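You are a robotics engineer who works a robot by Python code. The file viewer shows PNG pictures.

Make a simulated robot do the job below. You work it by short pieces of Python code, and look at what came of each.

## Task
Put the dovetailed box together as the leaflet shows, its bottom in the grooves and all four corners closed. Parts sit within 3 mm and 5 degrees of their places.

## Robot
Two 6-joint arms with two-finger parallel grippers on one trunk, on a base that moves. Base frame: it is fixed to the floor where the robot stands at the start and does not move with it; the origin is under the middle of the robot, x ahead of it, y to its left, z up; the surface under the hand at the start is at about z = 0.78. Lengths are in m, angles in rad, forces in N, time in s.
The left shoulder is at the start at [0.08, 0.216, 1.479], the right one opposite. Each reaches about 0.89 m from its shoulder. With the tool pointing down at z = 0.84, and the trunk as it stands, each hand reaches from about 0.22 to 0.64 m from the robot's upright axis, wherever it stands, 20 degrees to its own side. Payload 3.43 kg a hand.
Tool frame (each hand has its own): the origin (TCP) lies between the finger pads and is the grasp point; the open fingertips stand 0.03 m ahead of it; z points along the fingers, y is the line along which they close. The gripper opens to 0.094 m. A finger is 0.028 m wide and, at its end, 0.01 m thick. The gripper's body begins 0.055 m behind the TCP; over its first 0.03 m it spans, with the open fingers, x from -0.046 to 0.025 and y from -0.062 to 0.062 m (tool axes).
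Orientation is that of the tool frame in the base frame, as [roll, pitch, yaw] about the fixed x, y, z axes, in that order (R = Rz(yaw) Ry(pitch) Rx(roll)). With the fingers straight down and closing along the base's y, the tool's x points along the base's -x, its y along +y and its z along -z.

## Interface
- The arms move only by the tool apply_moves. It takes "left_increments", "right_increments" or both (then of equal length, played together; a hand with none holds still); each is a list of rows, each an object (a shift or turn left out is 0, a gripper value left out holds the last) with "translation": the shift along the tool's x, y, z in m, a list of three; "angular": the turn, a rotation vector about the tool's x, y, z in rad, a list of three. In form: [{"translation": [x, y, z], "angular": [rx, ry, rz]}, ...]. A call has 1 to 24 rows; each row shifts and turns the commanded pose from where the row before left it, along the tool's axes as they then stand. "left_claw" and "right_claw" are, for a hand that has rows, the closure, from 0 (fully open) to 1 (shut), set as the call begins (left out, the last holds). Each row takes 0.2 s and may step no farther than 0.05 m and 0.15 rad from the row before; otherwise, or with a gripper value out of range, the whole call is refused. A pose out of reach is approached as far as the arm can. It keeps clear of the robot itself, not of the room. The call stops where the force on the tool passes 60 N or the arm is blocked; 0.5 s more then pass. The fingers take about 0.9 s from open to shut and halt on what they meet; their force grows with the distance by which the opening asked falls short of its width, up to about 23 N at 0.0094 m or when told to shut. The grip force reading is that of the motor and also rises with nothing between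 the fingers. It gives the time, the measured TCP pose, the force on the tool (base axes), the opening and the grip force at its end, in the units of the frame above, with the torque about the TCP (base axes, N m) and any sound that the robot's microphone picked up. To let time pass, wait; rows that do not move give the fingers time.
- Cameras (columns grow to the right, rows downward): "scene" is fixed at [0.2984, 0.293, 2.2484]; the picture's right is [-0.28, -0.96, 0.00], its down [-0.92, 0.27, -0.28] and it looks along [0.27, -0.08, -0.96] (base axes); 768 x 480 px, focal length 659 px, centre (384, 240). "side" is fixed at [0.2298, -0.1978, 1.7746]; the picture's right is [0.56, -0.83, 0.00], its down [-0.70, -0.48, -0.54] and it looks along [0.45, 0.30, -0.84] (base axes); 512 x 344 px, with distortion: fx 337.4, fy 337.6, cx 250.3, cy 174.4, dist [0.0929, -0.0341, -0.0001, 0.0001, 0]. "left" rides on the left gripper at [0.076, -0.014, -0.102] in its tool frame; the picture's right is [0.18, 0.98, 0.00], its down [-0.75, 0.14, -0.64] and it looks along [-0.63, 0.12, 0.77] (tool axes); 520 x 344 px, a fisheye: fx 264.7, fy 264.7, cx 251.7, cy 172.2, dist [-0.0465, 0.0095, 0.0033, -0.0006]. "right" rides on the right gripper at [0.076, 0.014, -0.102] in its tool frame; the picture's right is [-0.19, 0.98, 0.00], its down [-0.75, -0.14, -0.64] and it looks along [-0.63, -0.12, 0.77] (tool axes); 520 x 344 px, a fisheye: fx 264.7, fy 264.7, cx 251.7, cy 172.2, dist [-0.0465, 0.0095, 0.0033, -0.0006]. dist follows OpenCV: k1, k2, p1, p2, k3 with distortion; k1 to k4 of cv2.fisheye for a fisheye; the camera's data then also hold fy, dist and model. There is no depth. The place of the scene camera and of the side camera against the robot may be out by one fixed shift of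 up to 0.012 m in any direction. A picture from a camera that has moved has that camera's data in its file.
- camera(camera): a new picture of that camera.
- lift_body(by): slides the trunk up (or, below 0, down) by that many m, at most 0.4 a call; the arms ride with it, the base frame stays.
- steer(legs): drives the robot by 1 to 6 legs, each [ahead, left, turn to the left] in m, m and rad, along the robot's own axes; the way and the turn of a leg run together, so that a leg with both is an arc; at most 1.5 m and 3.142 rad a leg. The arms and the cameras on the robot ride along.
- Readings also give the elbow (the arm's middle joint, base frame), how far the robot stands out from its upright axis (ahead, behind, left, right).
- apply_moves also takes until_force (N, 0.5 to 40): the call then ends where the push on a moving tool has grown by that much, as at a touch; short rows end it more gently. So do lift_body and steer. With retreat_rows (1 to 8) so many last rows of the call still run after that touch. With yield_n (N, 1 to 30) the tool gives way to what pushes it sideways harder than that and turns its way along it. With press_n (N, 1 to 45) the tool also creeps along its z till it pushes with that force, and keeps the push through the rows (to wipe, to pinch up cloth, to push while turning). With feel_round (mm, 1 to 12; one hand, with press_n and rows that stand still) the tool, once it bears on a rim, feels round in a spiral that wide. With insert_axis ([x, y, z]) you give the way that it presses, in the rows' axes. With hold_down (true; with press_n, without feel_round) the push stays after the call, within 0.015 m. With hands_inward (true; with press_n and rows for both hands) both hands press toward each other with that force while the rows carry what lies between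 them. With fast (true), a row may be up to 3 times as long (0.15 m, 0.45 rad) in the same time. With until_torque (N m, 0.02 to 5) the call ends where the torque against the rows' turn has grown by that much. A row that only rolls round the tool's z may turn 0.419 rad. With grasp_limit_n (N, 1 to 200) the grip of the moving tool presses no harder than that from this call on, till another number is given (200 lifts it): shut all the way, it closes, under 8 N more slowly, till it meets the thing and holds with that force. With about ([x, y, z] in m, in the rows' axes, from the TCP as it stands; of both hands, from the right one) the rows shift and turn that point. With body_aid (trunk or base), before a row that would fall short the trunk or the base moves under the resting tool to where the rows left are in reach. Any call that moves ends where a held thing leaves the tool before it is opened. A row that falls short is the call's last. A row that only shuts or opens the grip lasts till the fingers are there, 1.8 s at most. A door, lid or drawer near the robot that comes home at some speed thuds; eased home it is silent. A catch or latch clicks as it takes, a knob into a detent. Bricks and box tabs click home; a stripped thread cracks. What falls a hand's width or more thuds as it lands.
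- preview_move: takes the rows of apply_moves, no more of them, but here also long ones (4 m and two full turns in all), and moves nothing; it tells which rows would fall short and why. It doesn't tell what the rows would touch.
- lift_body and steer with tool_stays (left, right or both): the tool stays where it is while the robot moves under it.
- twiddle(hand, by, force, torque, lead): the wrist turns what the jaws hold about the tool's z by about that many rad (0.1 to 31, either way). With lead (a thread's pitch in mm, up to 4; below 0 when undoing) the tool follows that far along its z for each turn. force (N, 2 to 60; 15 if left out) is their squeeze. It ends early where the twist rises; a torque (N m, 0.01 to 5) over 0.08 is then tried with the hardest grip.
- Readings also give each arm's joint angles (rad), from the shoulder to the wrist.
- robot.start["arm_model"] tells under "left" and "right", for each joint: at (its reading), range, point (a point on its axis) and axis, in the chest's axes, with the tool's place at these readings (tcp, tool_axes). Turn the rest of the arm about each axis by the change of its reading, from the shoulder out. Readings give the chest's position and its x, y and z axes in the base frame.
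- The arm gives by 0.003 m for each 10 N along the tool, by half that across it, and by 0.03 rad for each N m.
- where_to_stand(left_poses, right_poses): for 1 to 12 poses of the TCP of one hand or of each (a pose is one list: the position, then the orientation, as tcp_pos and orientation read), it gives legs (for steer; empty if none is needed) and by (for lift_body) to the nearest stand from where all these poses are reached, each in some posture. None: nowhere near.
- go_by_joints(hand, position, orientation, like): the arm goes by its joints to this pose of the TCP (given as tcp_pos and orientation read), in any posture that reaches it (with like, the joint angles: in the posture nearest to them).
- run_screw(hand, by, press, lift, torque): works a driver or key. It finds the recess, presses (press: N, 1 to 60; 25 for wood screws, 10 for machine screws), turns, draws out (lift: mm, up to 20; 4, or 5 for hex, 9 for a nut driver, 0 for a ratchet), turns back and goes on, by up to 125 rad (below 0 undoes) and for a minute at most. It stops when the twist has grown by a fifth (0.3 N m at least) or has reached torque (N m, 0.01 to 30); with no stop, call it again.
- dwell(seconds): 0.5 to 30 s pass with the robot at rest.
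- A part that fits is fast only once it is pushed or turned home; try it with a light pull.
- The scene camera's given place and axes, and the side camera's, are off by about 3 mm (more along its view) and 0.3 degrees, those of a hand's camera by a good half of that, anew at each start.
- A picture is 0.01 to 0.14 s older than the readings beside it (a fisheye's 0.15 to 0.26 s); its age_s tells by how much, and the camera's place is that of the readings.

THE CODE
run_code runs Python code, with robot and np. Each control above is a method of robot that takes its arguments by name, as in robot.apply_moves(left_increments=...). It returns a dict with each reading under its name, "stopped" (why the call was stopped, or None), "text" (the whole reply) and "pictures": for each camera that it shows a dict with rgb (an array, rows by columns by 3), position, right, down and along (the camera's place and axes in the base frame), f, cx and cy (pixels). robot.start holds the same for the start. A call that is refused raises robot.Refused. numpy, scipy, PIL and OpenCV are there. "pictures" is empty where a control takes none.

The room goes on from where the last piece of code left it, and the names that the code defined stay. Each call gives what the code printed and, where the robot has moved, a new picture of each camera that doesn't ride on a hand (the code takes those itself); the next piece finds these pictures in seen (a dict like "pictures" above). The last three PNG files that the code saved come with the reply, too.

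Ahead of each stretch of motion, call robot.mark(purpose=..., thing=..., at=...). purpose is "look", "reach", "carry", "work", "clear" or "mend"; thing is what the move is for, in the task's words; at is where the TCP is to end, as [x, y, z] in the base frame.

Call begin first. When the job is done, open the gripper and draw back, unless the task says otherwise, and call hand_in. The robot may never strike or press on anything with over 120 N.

Request:
begin()

```text
The code runs in /workdir/runs/start0.
t: 0.0
left_tcp_pos: [0.5754, 0.277, 1.0646]
left_orientation: [3.141, -0.002, 3.141]
left_force: [-0.4, -0.3, -0.4]
left_moment: [-0.02, -0.03, 0.0]
left_width: 0.0941
left_grasp_force: 0.1
left_joint angles: [0.124, 0.463, 0.0, 1.543, 0.0, -2.004, -0.124]
left_elbow: [0.2732, 0.2389, 1.1712]
right_tcp_pos: [0.4193, -0.1902, 1.0134]
right_orientation: [-3.141, 0.002, 3.141]
right_force: [-0.5, 0.2, 0.7]
right_moment: [-0.01, 0.01, 0.02]
right_width: 0.094
right_grasp_force: 0.0
right_joint angles: [-0.073, 0.0, 0.0, 2.014, 0.0, -2.011, 0.075]
right_elbow: [0.1186, -0.2144, 1.1169]
trunk travel left (down, up): [-0.81, 0.03]
robot x, y, heading: [-0.0005, 0.0015, 0.002]
stands out: [0.621, 0.332, 0.339, 0.304]
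chest position: [0.0009, 0.0003, 1.4783]
chest axes: [[1.0, 0.0, -0.0002], [0.0, 1.0, 0.0], [0.0002, 0.0, 1.0]]
at 0 s; pictures: scene, side
```

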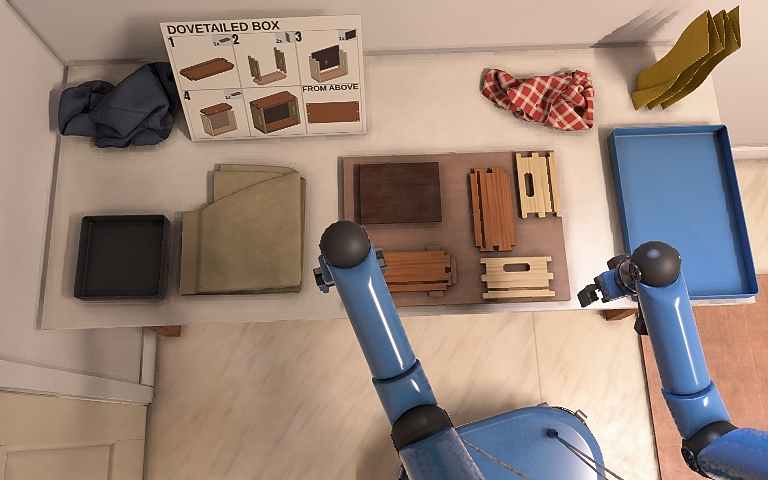

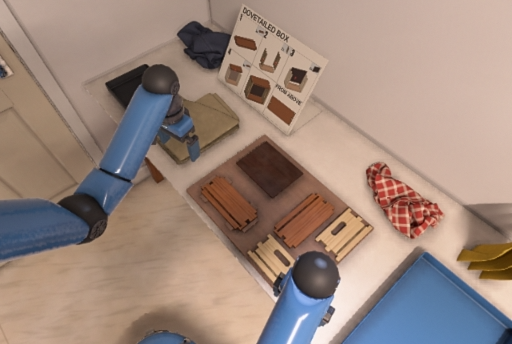

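```python
from PIL import Image
import cv2, json
print(robot.start.keys())
print(robot.start['arm_model'])
pics = robot.start['pictures']
for k,v in pics.items():
    print(k, {a:(b if a!='rgb' else b.shape) for a,b in v.items()})
def crop(p, box, s, name):
    im = Image.fromarray(p['rgb']).crop(box)
    im = im.resize((int(im.width*s), int(im.height*s)), Image.BICUBIC)
    im.save(name)
crop(pics['scene'], (150,5,380,150), 6, 'leaf.png')
crop(pics['scene'], (330,135,590,320), 5, 'parts.png')
crop(pics['side'], (180,125,380,300), 6, 'parts2.png')
```

```text
dict_keys(['stopped', 'text', 't', 'left_tcp_pos', 'left_orientation', 'left_force', 'left_moment', 'left_width', 'left_grasp_force', 'left_joint angles', 'left_elbow', 'right_tcp_pos', 'right_orientation', 'right_force', 'right_moment', 'right_width', 'right_grasp_force', 'right_joint angles', 'right_elbow', 'trunk travel left (down, up)', 'robot x, y, heading', 'stands out', 'chest position', 'chest axes', 'pictures', 'arm_model'])
{'left': {'at': [0.12374, 0.46164, 0.0, 1.542, 0.0, -2.00364, -0.12374], 'range': [[-1.8675, 1.8675], [-1.15192, 2.16421], [0.0, 0.0], [0.03491, 2.56563], [-2.86234, 2.86234], [-2.00713, 2.00713], [-3.00197, 3.00197]], 'point': [[0.0796, 0.2156, 0.1021], [0.0797, 0.2156, 0.0002], [0.1277, 0.2216, -0.0971], [0.2728, 0.2396, -0.3077], [0.3798, 0.2529, -0.2987], [0.5743, 0.2771, -0.2081], [0.5743, 0.2771, -0.2781]], 'axis': [[-0.0002, 0.0, 1.0], [0.1235, -0.9923, 0.0], [0.0, 0.0, 0.0], [0.1235, -0.9923, 0.0], [-0.9007, -0.1121, -0.4197], [0.1235, -0.9923, 0.0], [-0.0002, -0.0001, 1.0]], 'slides': [False, False, False, False, False, False, False], 'tcp': [0.5743, 0.2771, -0.4131], 'tool_axes': [[-1.0, 0.0, -0.0002], [0.0, 1.0, 0.0001], [0.0002, 0.0001, -1.0]]}, 'right': {'at': [-0.07383, -0.0007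, 0.0, 2.01463, 0.0007, -2.00992, 0.07505], 'range': [[-1.8675, 1.8675], [-1.15192, 2.16421], [0.0, 0.0], [0.03491, 2.56563], [-2.86234, 2.86234], [-2.00713, 2.00713], [-3.00197, 3.00197]], 'point': [[0.0796, -0.2157, 0.1021], [0.0797, -0.2157, 0.0002], [0.0796, -0.2157, -0.1085], [0.1164, -0.2129, -0.3622], [0.2238, -0.205, -0.3521], [0.4183, -0.1906, -0.2595], [0.4186, -0.1905, -0.3295]], 'axis': [[0.0002, 0.0, -1.0], [0.0738, -0.9973, 0.0], [0.0, 0.0, 0.0], [0.0738, -0.9973, 0.0], [0.9009, 0.0667, 0.4289], [0.0741, -0.9973, -0.0006], [0.004, 0.0009, -1.0]], 'slides': [False, False, False, False, False, False, False], 'tcp': [0.4191, -0.1904, -0.4645], 'tool_axes': [[-1.0, 0.0009, -0.004], [0.0009, 1.0, 0.0009], [0.004, 0.0009, -1.0]]}}
scene {'position': array([0.2984, 0.293 , 2.2484]), 'right': array([-0.2819, -0.9594,  0.    ]), 'down': array([-0.9221,  0.2709, -0.2763]), 'along': array([ 0.2651, -0.0779, -0.9611]), 'f': 659.4, 'cx': 384.0, 'cy': 240.0, 'age_s': 0.035, 'rgb': (480, 768, 3)}
right {'position': array([ 0.3434, -0.1751,  1.1165]), 'right': array([0.1858, 0.9826, 0.0011]), 'down': array([ 0.7513, -0.1427,  0.6444]), 'along': array([ 0.6333, -0.1188, -0.7648]), 'f': 264.7, 'cx': 251.7, 'cy': 172.2, 'fy': 264.7, 'dist': array([-0.0465,  0.0095,  0.0033, -0.0006]), 'model': 'fisheye', 'age_s': 0.2, 'rgb': (344, 520, 3)}
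left {'position': array([0.4985, 0.2628, 1.1651]), 'right': array([-1.842e-01,  9.829e-01,  5.000e-04]), 'down': array([0.7533, 0.1409, 0.6423]), 'along': array([ 0.6312,  0.1186, -0.7664]), 'f': 264.7, 'cx': 251.7, 'cy': 172.2, 'fy': 264.7, 'dist': array([-0.0465,  0.0095,  0.0033, -0.0006]), 'model': 'fisheye', 'age_s': 0.194, 'rgb': (344, 520, 3)}
side {'position': array([ 0.2298, -0.1978,  1.7746]), 'right': array([ 0.5644, -0.8255,  0.    ]), 'down': array([-0.6952, -0.4754, -0.5391]), 'along': array([ 0.445 ,  0.3043, -0.8422]), 'f': 337.4, 'cx': 250.3, 'cy': 174.4, 'fy': 337.6, 'dist': array([ 0.0929, -0.0341, -0.0001,  0.0001,  0.    ]), 'model': 'radial', 'age_s': 0.049, 'rgb': (344, 512, 3)}
at 0 s; pictures: leaf.png, parts.png, parts2.png
```

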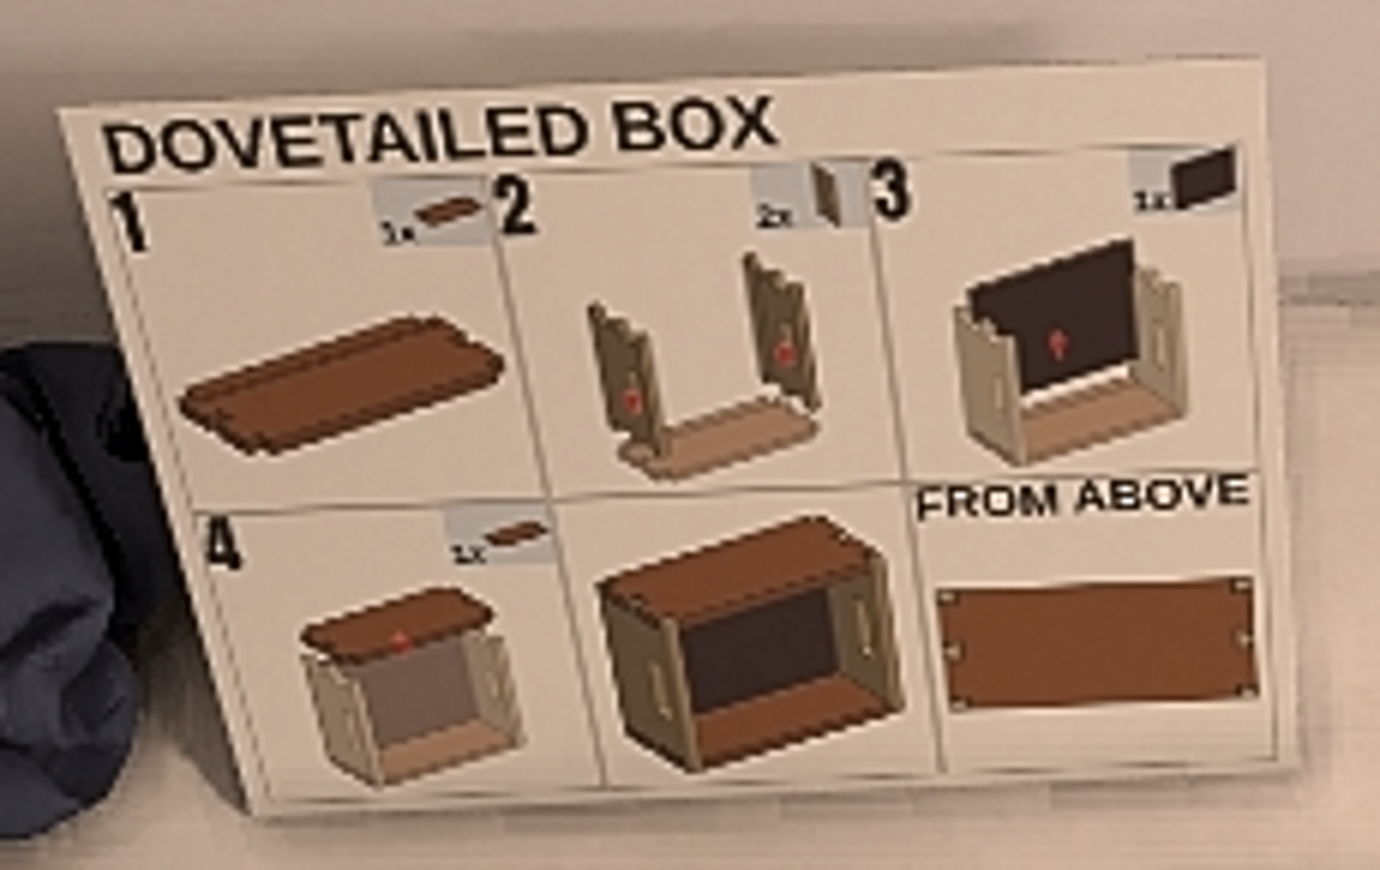

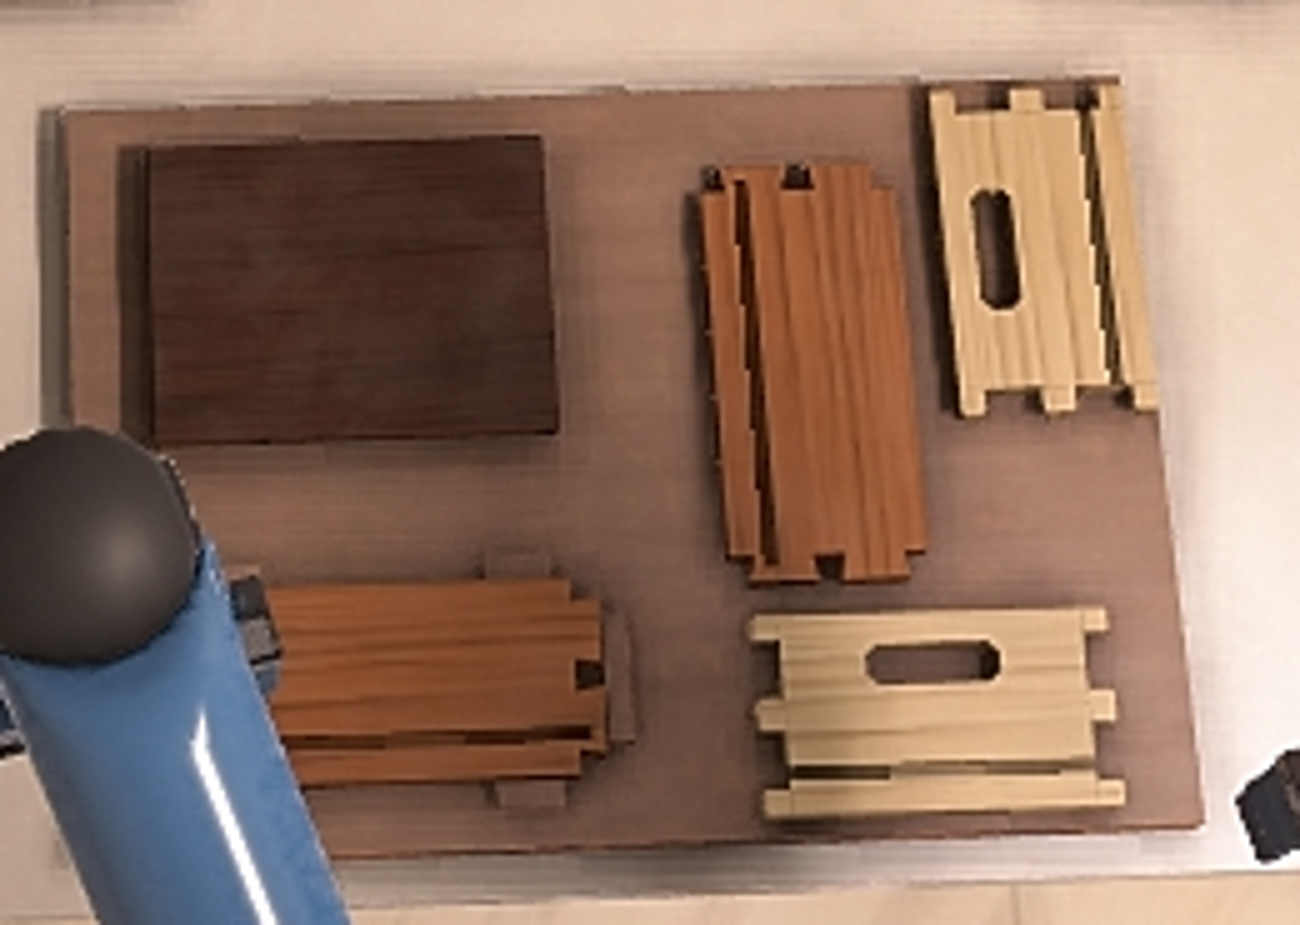

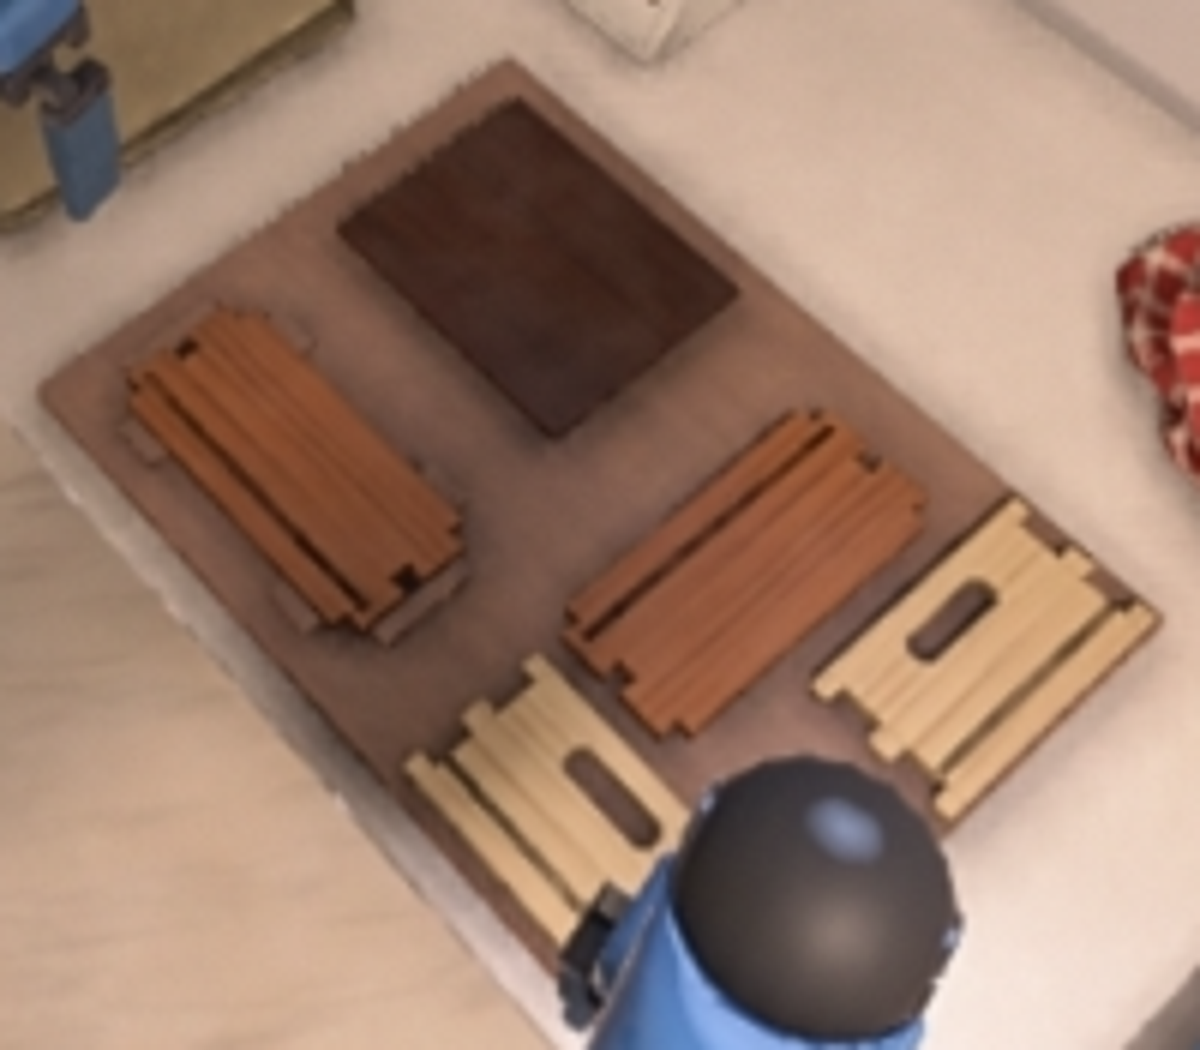

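```python
L = robot.camera(camera='left')['pictures']['left']
Rr = robot.camera(camera='right')['pictures']['right']
crop(L,(0,0,520,344),2.5,'l.png')
crop(Rr,(0,0,520,344),2.5,'r.png')
crop(pics['side'], (210,0,335,140), 8, 'leaf2.png')
```

```text
at 0 s; pictures: l.png, r.png, leaf2.png
```

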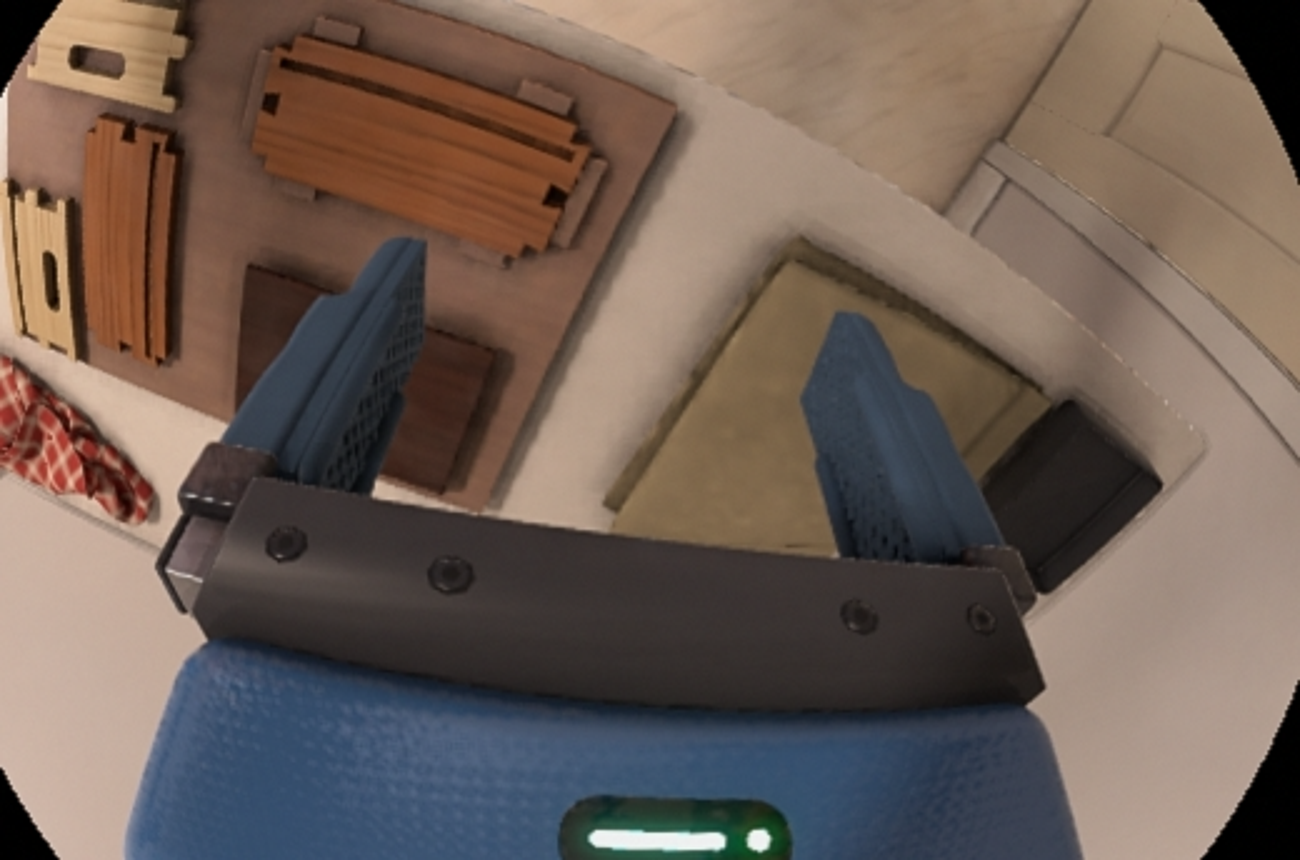

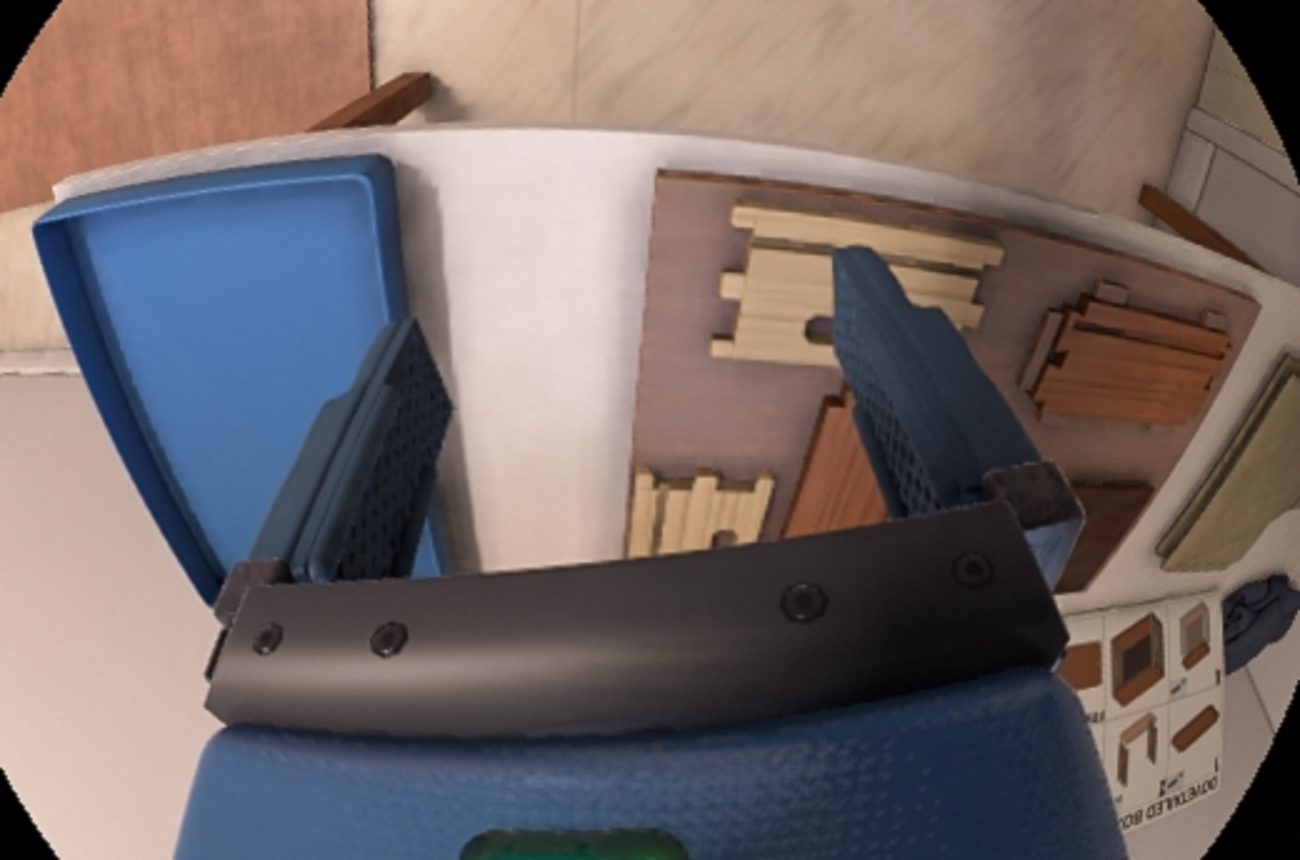

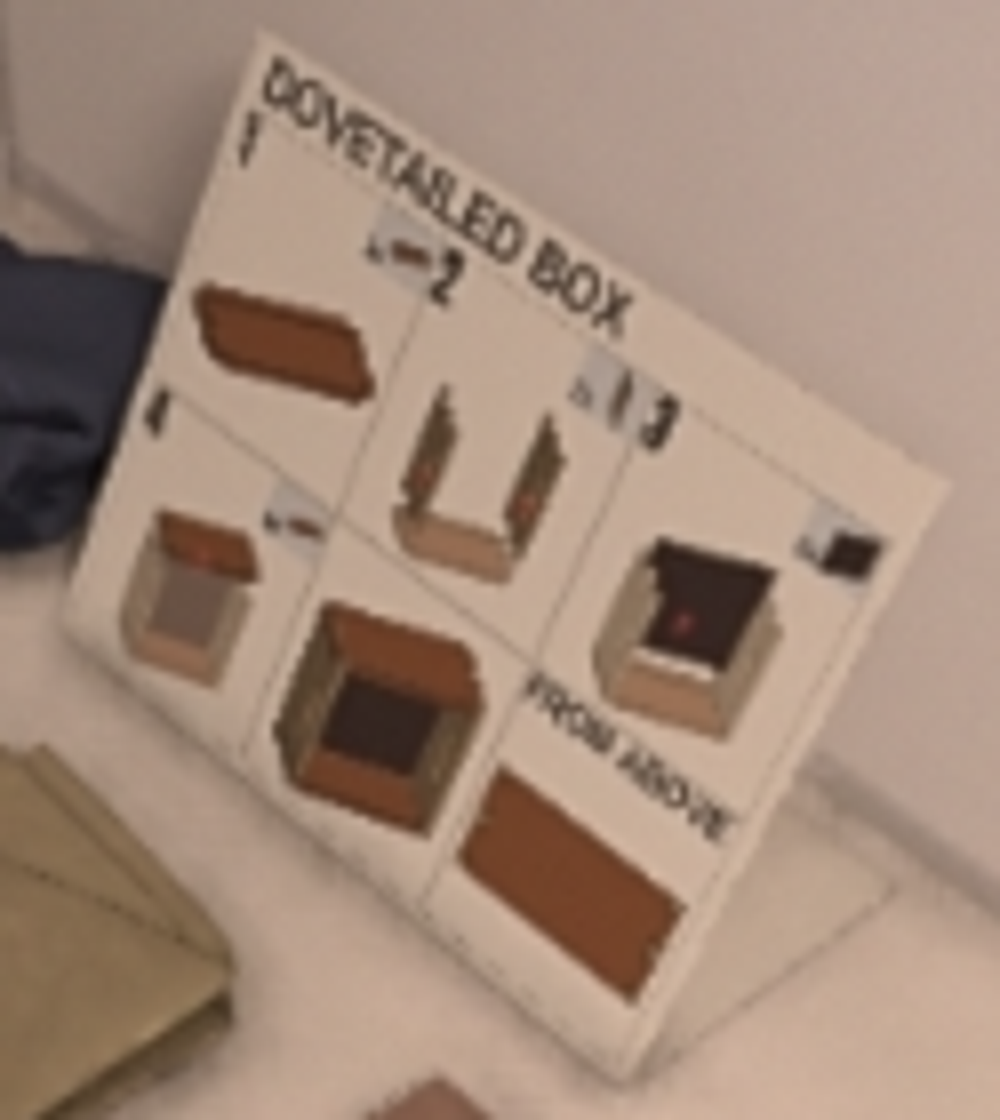

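```python
from scipy.spatial.transform import Rotation as Rot
from PIL import ImageDraw
def axes(p):
    M = np.array([p['right'],p['down'],p['along']],float)
    u,s,vt = np.linalg.svd(M); return u@vt
def proj(p, X):
    X = np.asarray(X,float); sh = X.shape[:-1]; X=X.reshape(-1,3)
    c = (X-p['position'])@axes(p).T
    fx=p['f']; fy=p.get('fy',fx); m=p.get('model')
    if m=='fisheye':
        r=np.hypot(c[:,0],c[:,1]); th=np.arctan2(r,c[:,2]); k=p['dist']
        td=th*(1+k[0]*th**2+k[1]*th**4+k[2]*th**6+k[3]*th**8)
        s=td/np.maximum(r,1e-12); x=c[:,0]*s; y=c[:,1]*s
    else:
        x=c[:,0]/c[:,2]; y=c[:,1]/c[:,2]
        if m=='radial':
            k1,k2,p1,p2,k3=p['dist']; r2=x*x+y*y; d=1+k1*r2+k2*r2**2+k3*r2**3
            x,y = x*d+2*p1*x*y+p2*(r2+2*x*x), y*d+p1*(r2+2*y*y)+2*p2*x*y
    return np.stack([fx*x+p['cx'],fy*y+p['cy']],-1).reshape(sh+(2,))
def ray(p, uv):
    u,v=uv; fx=p['f']; fy=p.get('fy',fx); m=p.get('model')
    x=(u-p['cx'])/fx; y=(v-p['cy'])/fy
    if m=='fisheye':
        td=np.hypot(x,y); th=td; k=p['dist']
        for i in range(30): th=td/(1+k[0]*th**2+k[1]*th**4+k[2]*th**6+k[3]*th**8)
        s=np.sin(th)/max(td,1e-12); c=np.array([x*s,y*s,np.cos(th)])
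    else:
        if m=='radial':
            k1,k2,p1,p2,k3=p['dist']; x0,y0=x,y
            for i in range(30):
                r2=x*x+y*y; d=1+k1*r2+k2*r2**2+k3*r2**3
                x,y=(x0-2*p1*x*y-p2*(r2+2*x*x))/d,(y0-p1*(r2+2*y*y)-2*p2*x*y)/d
        c=np.array([x,y,1.]); c/=np.linalg.norm(c)
    return c@axes(p)
def onz(p,uv,z):
    d=ray(p,uv); return p['position']+d*(z-p['position'][2])/d[2]
def tri(obs):
    A=np.zeros((3,3)); b=np.zeros(3)
    for p,uv in obs:
        d=ray(p,uv); P=np.eye(3)-np.outer(d,d); A+=P; b+=P@p['position']
    X=np.linalg.solve(A,b)
    return X,[np.round(proj(p,X)-uv,1) for p,uv in obs]
PXOFF=0.5  # continuous coords: pixel centre i is at i+0.5 (assumed)
def ortho(p,z,xr,yr,res=0.0005,name=None,grid=0.02,gain=1.0):
    # picture: up = +x, right = -y
    xs=np.arange(xr[1],xr[0],-res)-res/2; ys=np.arange(yr[1],yr[0],-res)-res/2
    Xg,Yg=np.meshgrid(xs,ys,indexing='ij')
    uv=proj(p,np.stack([Xg,Yg,np.full_like(Xg,z)],-1))-PXOFF
    im=cv2.remap(p['rgb'],uv[...,0].astype('f4'),uv[...,1].astype('f4'),cv2.INTER_CUBIC)
    if gain!=1: im=(255*(im/255.)**(1/gain)).astype('u1')
    I=Image.fromarray(im); d=ImageDraw.Draw(I)
    if grid:
        for x in np.arange(np.ceil(xr[0]/grid)*grid,xr[1],grid):
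            r=(xr[1]-x)/res; d.text((2,r-5),'%.3f'%x,fill=(0,255,255))
            for y in np.arange(np.ceil(yr[0]/grid)*grid,yr[1],grid):
                c=(yr[1]-y)/res; d.line((c-2,r,c+2,r),fill=(0,255,255)); d.line((c,r-2,c,r+2),fill=(0,255,255))
        for y in np.arange(np.ceil(yr[0]/grid)*grid,yr[1],grid):
            d.text(((yr[1]-y)/res-12,2),'%.2f'%y,fill=(0,255,255))
    if name: I.save(name)
    return I
S0=pics['scene']; D0=pics['side']; L0=L; R0=Rr
for n,p in (('o1.png',S0),('o2.png',D0),('o3.png',L0)):
    ortho(p,0.80,(0.38,0.88),(-0.32,0.34),0.0005,n,gain=1.3)
```

```text
at 0 s; pictures: o1.png, o2.png, o3.png
```

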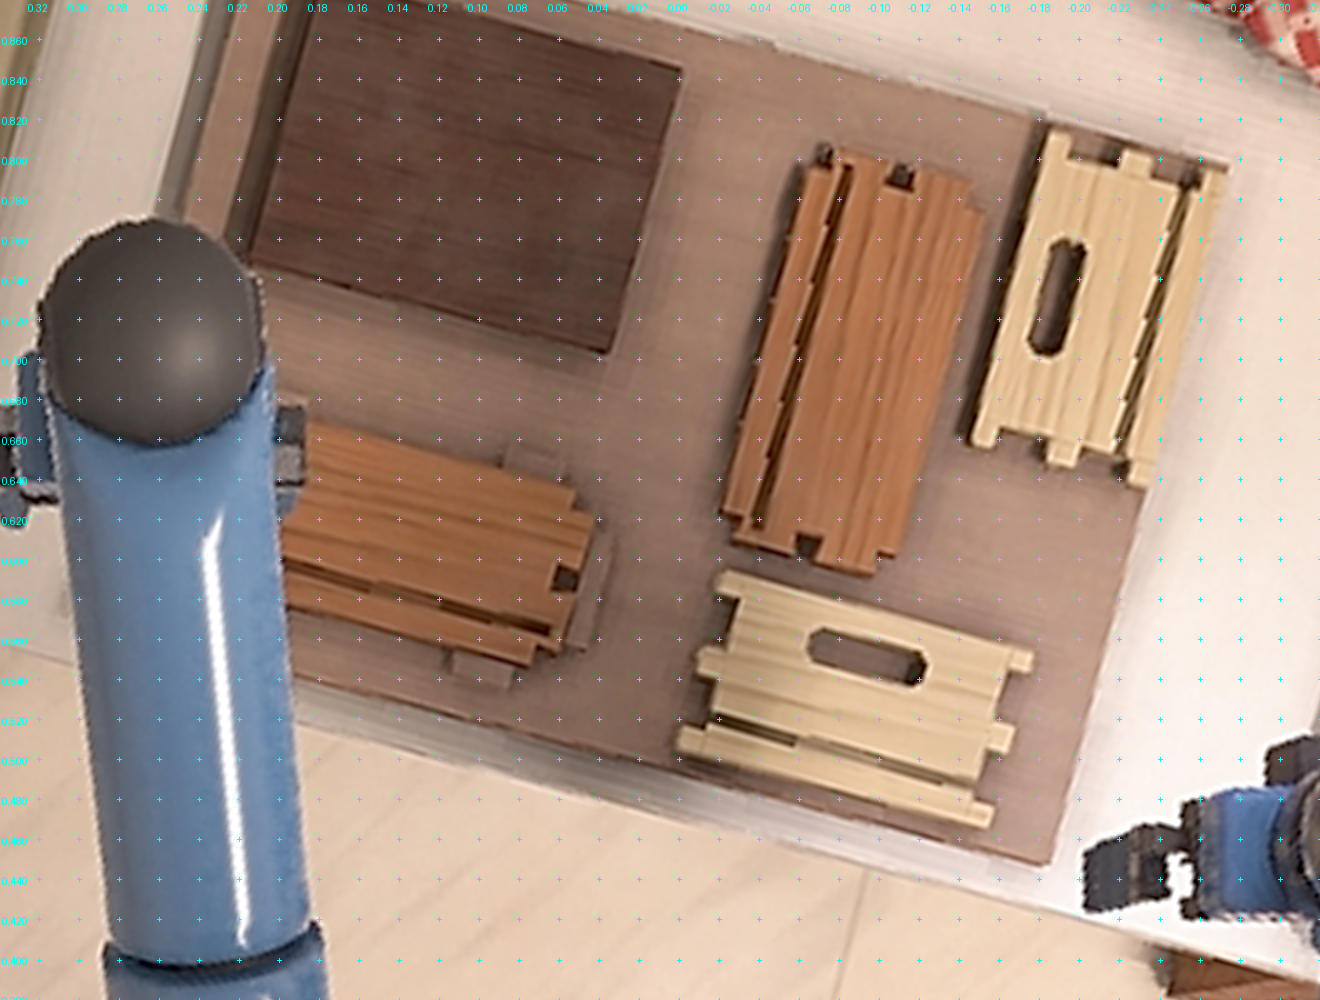

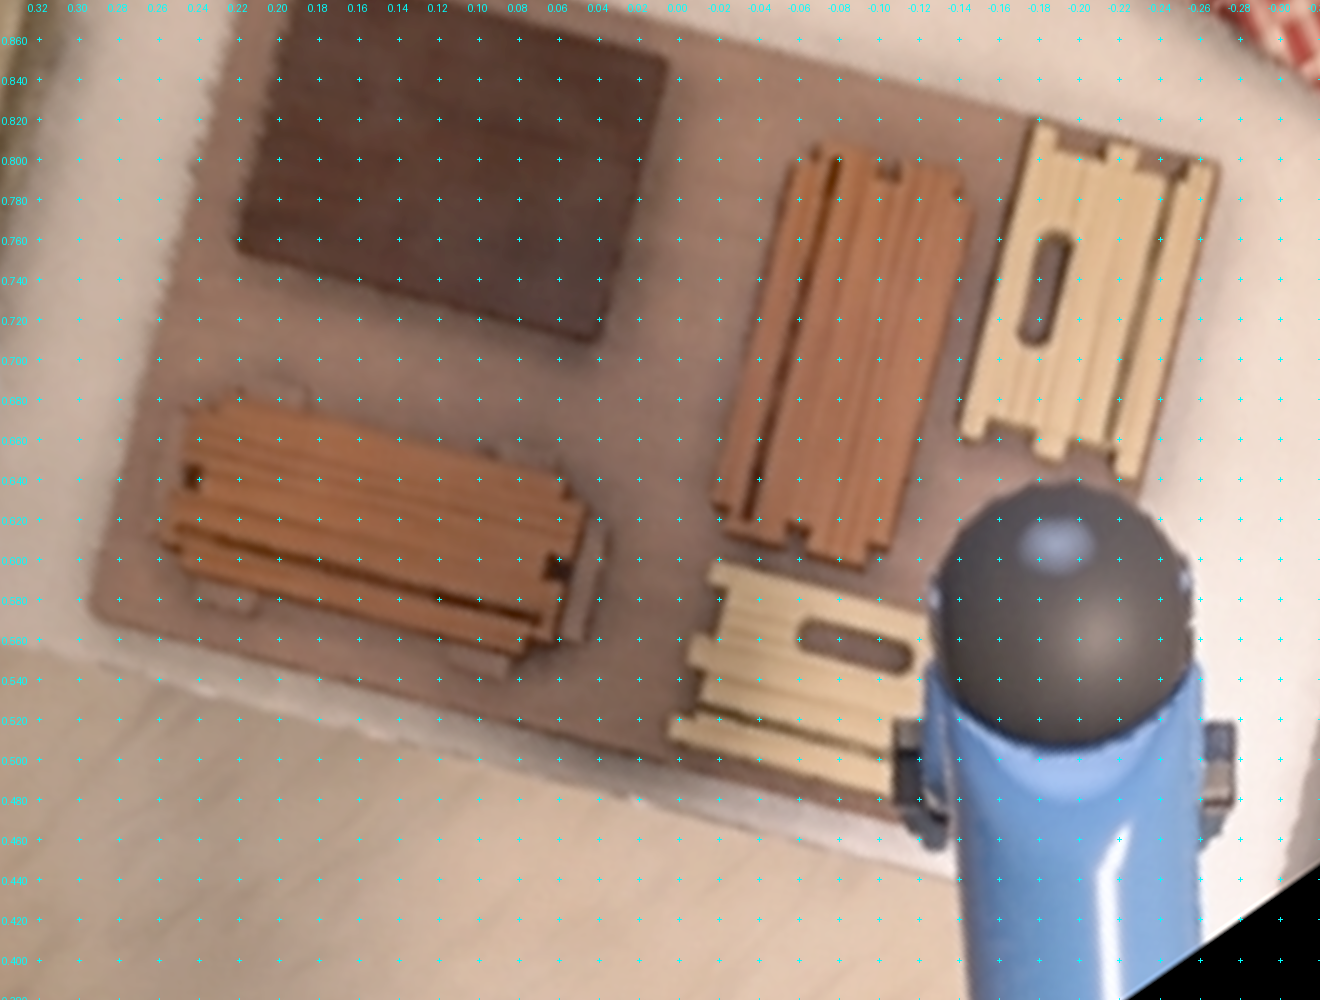

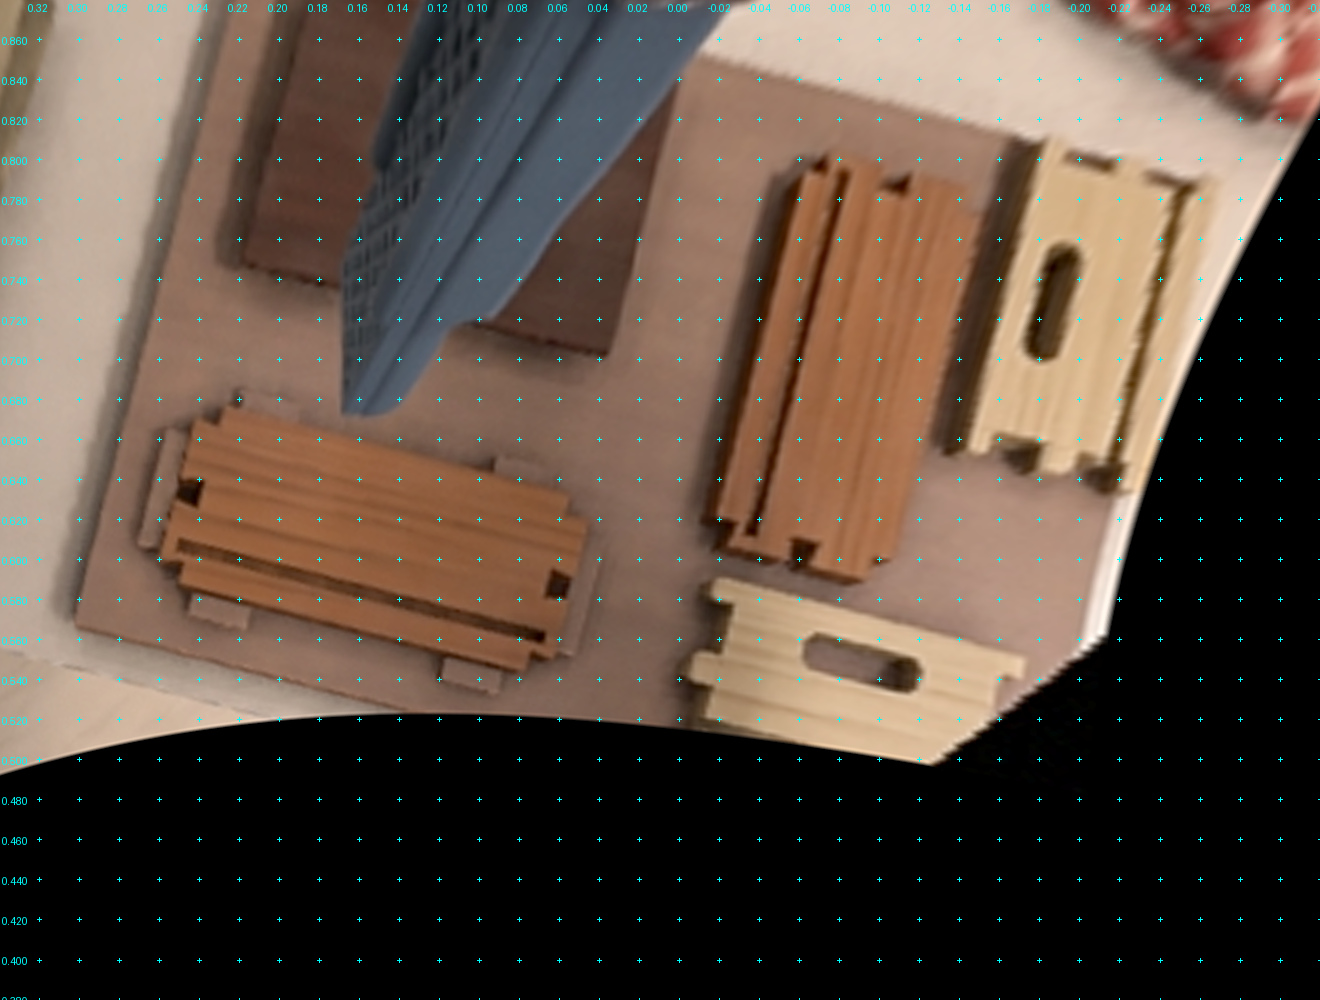

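```python
def cropg(p, box, s, name, g=1.5):
    a=(255*(p['rgb']/255.)**(1/g)).astype('u1')
    im = Image.fromarray(a).crop(box)
    im = im.resize((int(im.width*s), int(im.height*s)), Image.BICUBIC); im.save(name)
cropg(L0,(80,0,280,210),6,'a.png')
cropg(R0,(390,90,520,260),7,'b.png')
ortho(R0,0.80,(0.42,0.92),(-0.32,0.34),0.0005,'o4.png',gain=1.3)
```

```text
at 0 s; pictures: a.png, b.png, o4.png
```

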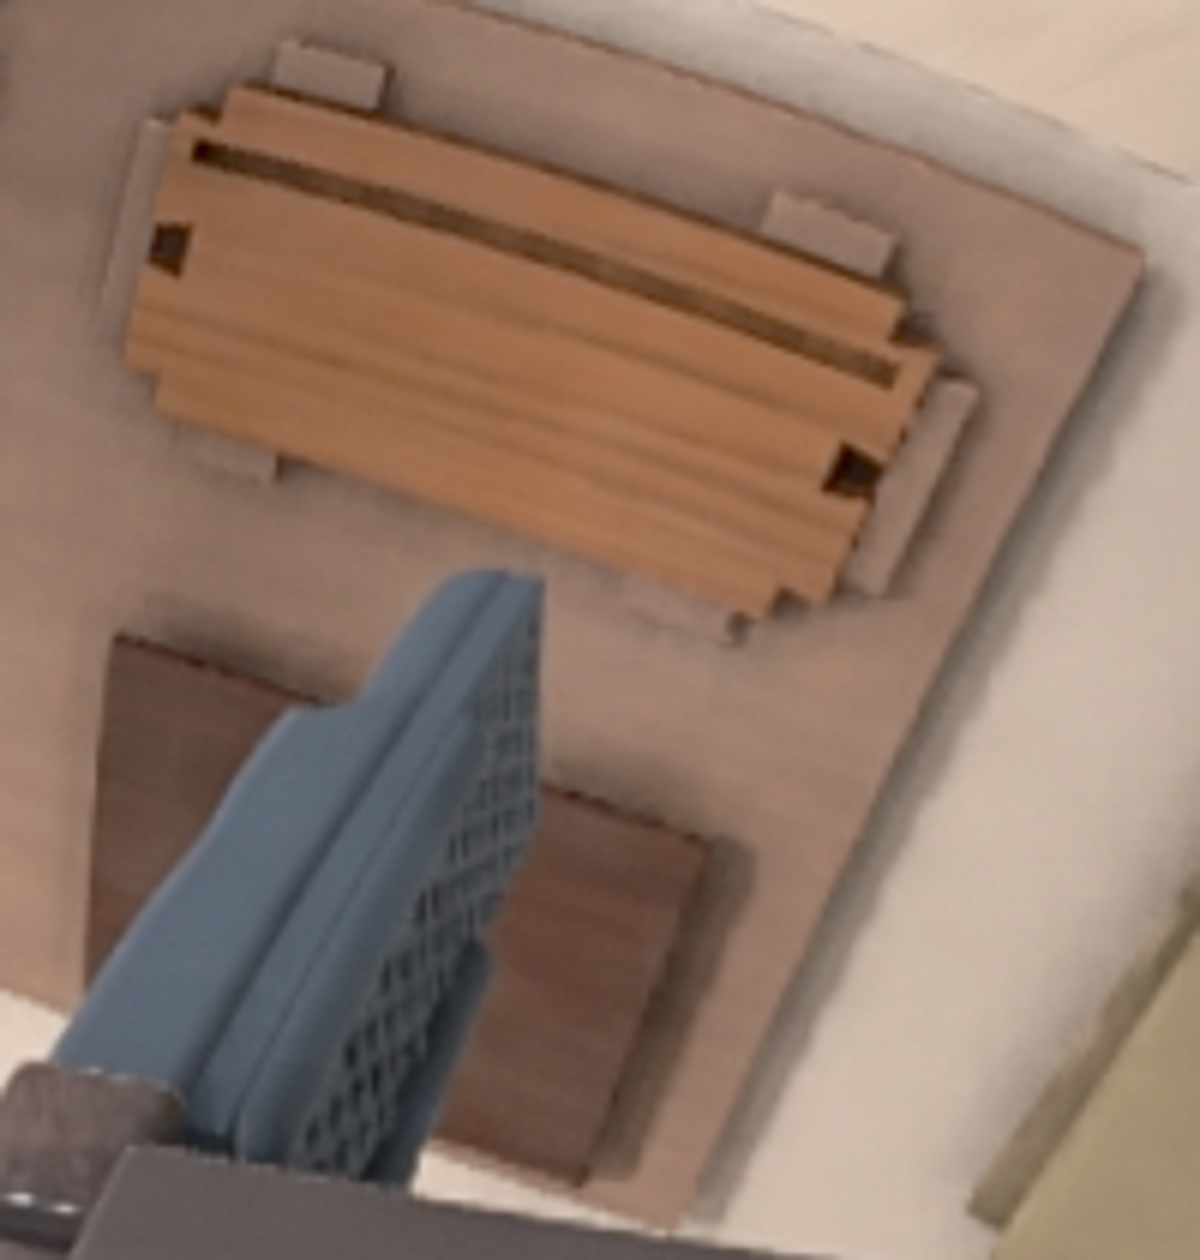

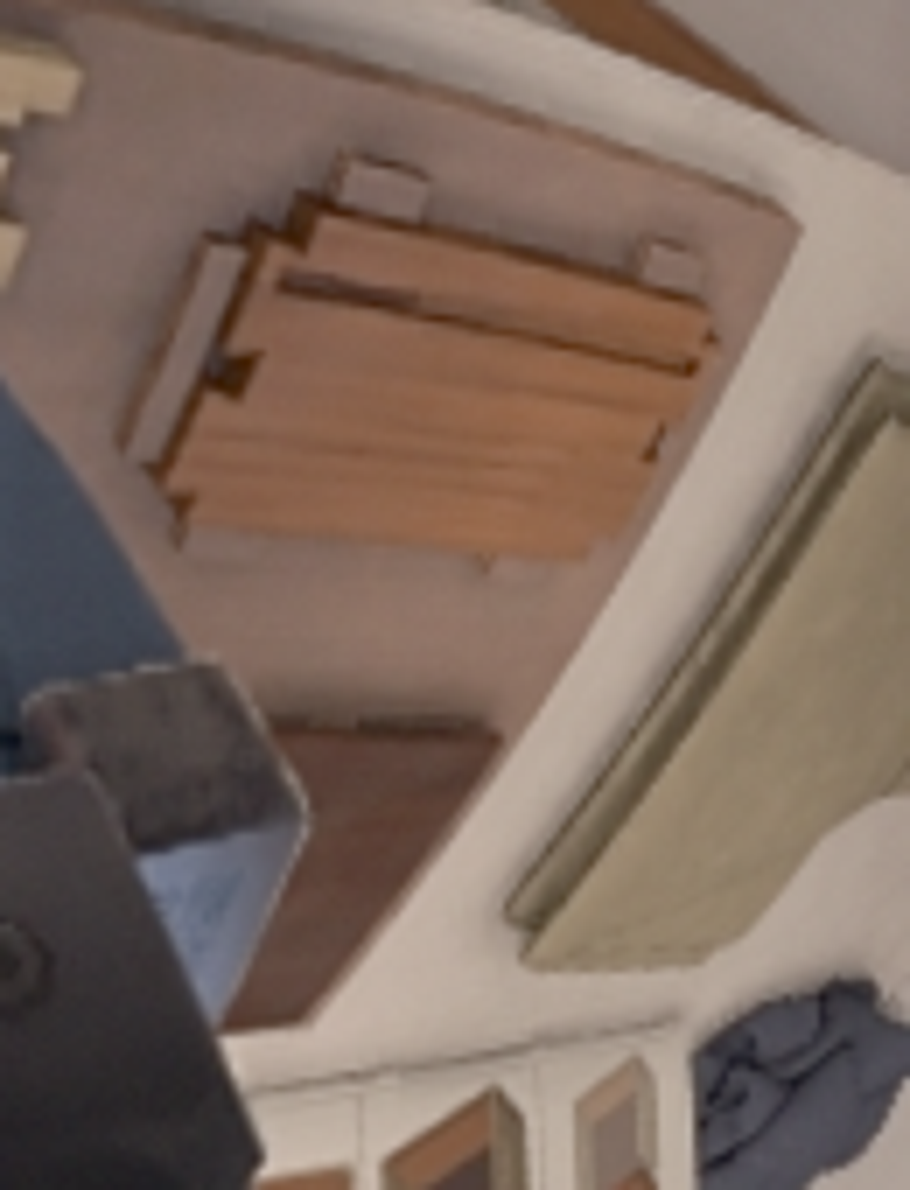

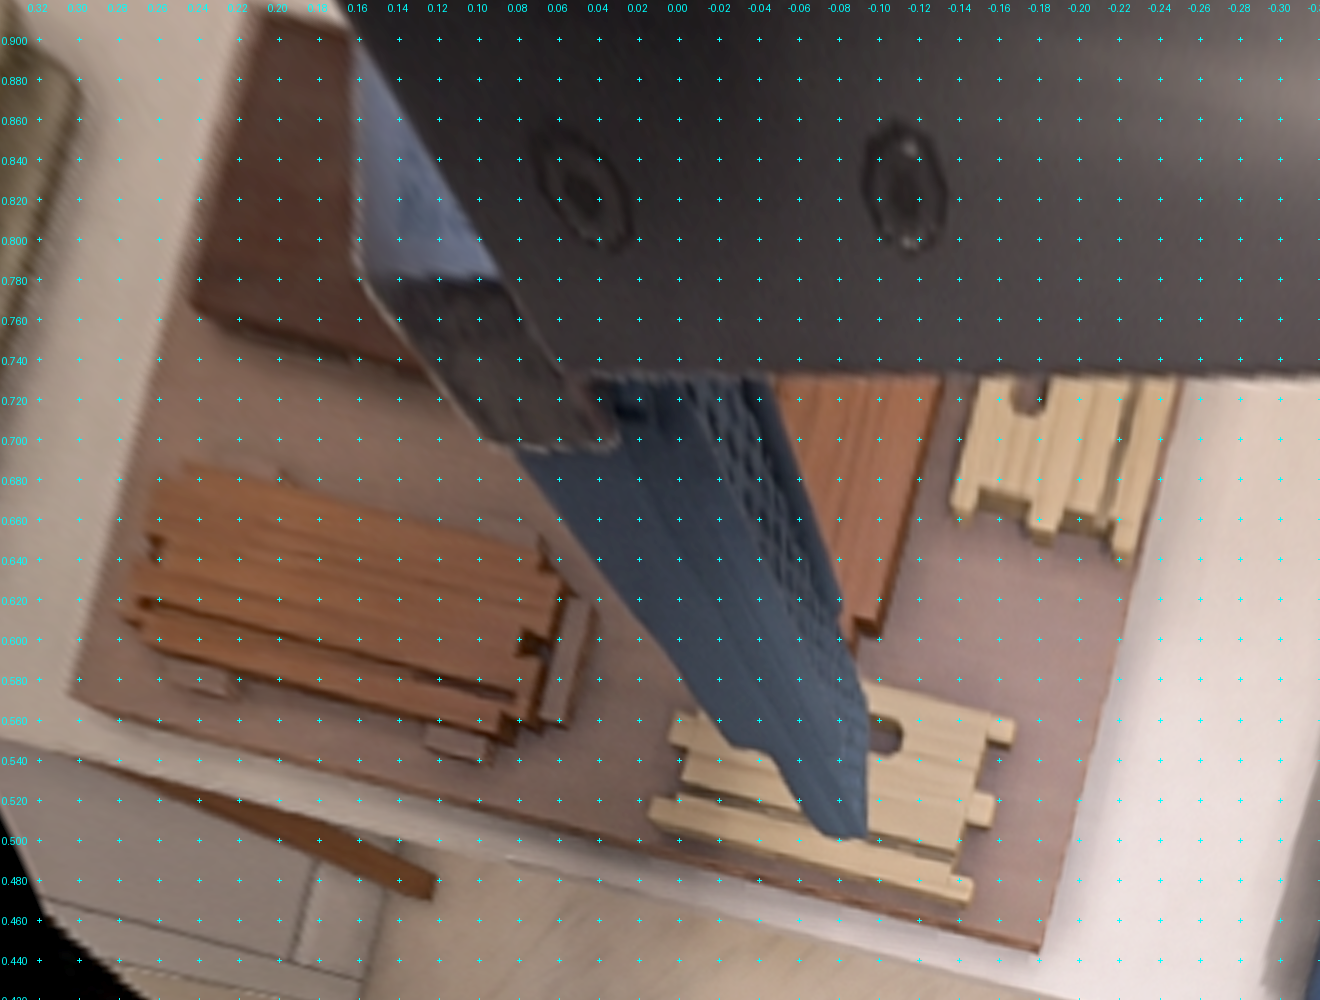

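```python
TH=np.radians(-13.9)
RT=Rot.from_euler('z',TH).as_matrix()   # table->base
def T2B(X): return np.asarray(X,float)@RT.T
def B2T(X): return np.asarray(X,float)@RT
def o2px(p,c,r,xr1,yr1,z=0.80,res=0.0005): return proj(p,[xr1-r*res,yr1-c*res,z])
def triO(lst):
    obs=[(p,o2px(p,c,r,0.92 if p is R0 else 0.88,0.34)) for p,c,r in lst]
    X,e=tri(obs); return np.round(B2T(X),4),e
print('mat NL',triO([(L0,77,626),(R0,68,693)]))
print('mat NR',triO([(S0,1048,866),(R0,1040,946)]))
print('A near-right shoulder',triO([(L0,525,669),(R0,497,734),(S0,528,664),(D0,520,653)]))
print('A near-left shoulder',triO([(L0,178,585),(R0,148,650)]))
print('plate NL',triO([(L0,246,266),(R0,190,305),(S0,250,260),(D0,237,250)]))
print('E1 corner',triO([(L0,1026,660),(R0,1016,721),(S0,1034,653)]))
print('E2 corner',triO([(L0,970,446),(R0,952,510),(S0,972,442),(D0,962,437)]))
def orthoP(p,O,A,B,ar,br,res=0.00025,name=None,grid=0.01,gain=1.3):
    # plane through O (base); picture up=A, right=-B
    xs=np.arange(ar[1],ar[0],-res)-res/2; ys=np.arange(br[1],br[0],-res)-res/2
    Xg,Yg=np.meshgrid(xs,ys,indexing='ij')
    P=np.asarray(O)+Xg[...,None]*np.asarray(A)+Yg[...,None]*np.asarray(B)
    uv=proj(p,P)-PXOFF
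    im=cv2.remap(p['rgb'],uv[...,0].astype('f4'),uv[...,1].astype('f4'),cv2.INTER_CUBIC)
    im=(255*(im/255.)**(1/gain)).astype('u1')
    I=Image.fromarray(im); d=ImageDraw.Draw(I)
    if grid:
        for x in np.arange(np.ceil(ar[0]/grid)*grid,ar[1],grid):
            r=(ar[1]-x)/res; d.text((2,r-5),'%.0f'%(x*1000),fill=(0,255,255))
            for y in np.arange(np.ceil(br[0]/grid)*grid,br[1],grid):
                c=(br[1]-y)/res; d.line((c-1,r,c+1,r),fill=(0,255,255)); d.line((c,r-1,c,r+1),fill=(0,255,255))
        for y in np.arange(np.ceil(br[0]/grid)*grid,br[1],grid):
            d.text(((br[1]-y)/res-9,2),'%.0f'%(y*1000),fill=(0,255,255))
    if name: I.save(name)
    return I
U=RT[:,0]; V=RT[:,1]; Z=RT[:,2]
def orthoT(p,z,ur,vr,**k): return orthoP(p,[0,0,z],U,V,ur,vr,**k)
orthoT(L0,0.809,(0.48,0.62),(0.17,0.42),res=0.0002,name='a.png')
orthoT(S0,0.809,(0.46,0.86),(-0.10,0.44),res=0.0004,name='b.png',grid=0.02)
def pose(r,h):
    return np.array(r[h+'_tcp_pos'],float), Rot.from_euler('xyz',r[h+'_orientation']).as_matrix()
p,Rm=pose(robot.start,'left')
a=orthoP(L0,p+Rm[:,1]*-0.047,Rm[:,2],Rm[:,0],(-0.06,0.045),(-0.04,0.04),res=0.0002,gain=2)
b=orthoP(L0,p+Rm[:,1]*0.047,Rm[:,2],Rm[:,0],(-0.06,0.045),(-0.04,0.04),res=0.0002,gain=2)
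def hcat(l,name):
    I=Image.new('RGB',(sum(i.width for i in l),max(i.height for i in l))); x=0
    for i in l: I.paste(i,(x,0)); x+=i.width
    I.save(name); return I
hcat([a,b],'c.png')
```

```text
mat NL (array([0.4796, 0.4281, 0.8039]), [array([-0.9,  1.3]), array([ 0.4, -1. ])])
mat NR (array([ 0.4756, -0.0683,  0.8084]), [array([-0.2,  0.5]), array([-0.4,  0.8])])
A near-right shoulder (array([0.5113, 0.2085, 0.8108]), [array([-2.1,  1.5]), array([-1.4,  0.4]), array([-0.9,  0.2]), array([-1.4,  0.4])])
A near-left shoulder (array([0.5082, 0.3844, 0.8107]), [array([-0.3,  0.5]), array([ 0.1, -0.4])])
plate NL (array([0.6685, 0.389 , 0.8171]), [array([-1.6,  3.4]), array([-1.3, -0.3]), array([-0.2,  1.1]), array([-1.3,  0.3])])
E1 corner (array([ 0.5765, -0.0327,  0.8069]), [array([-1.5,  1.7]), array([-1.7, -1.5]), array([-1.8,  0.8])])
E2 corner (array([0.671 , 0.0216, 0.8075]), [array([-0.9,  1.4]), array([-2., -0.]), array([-1.4,  0.6]), array([-0.6,  0.2])])
at 0 s; pictures: a.png, b.png, c.png
```

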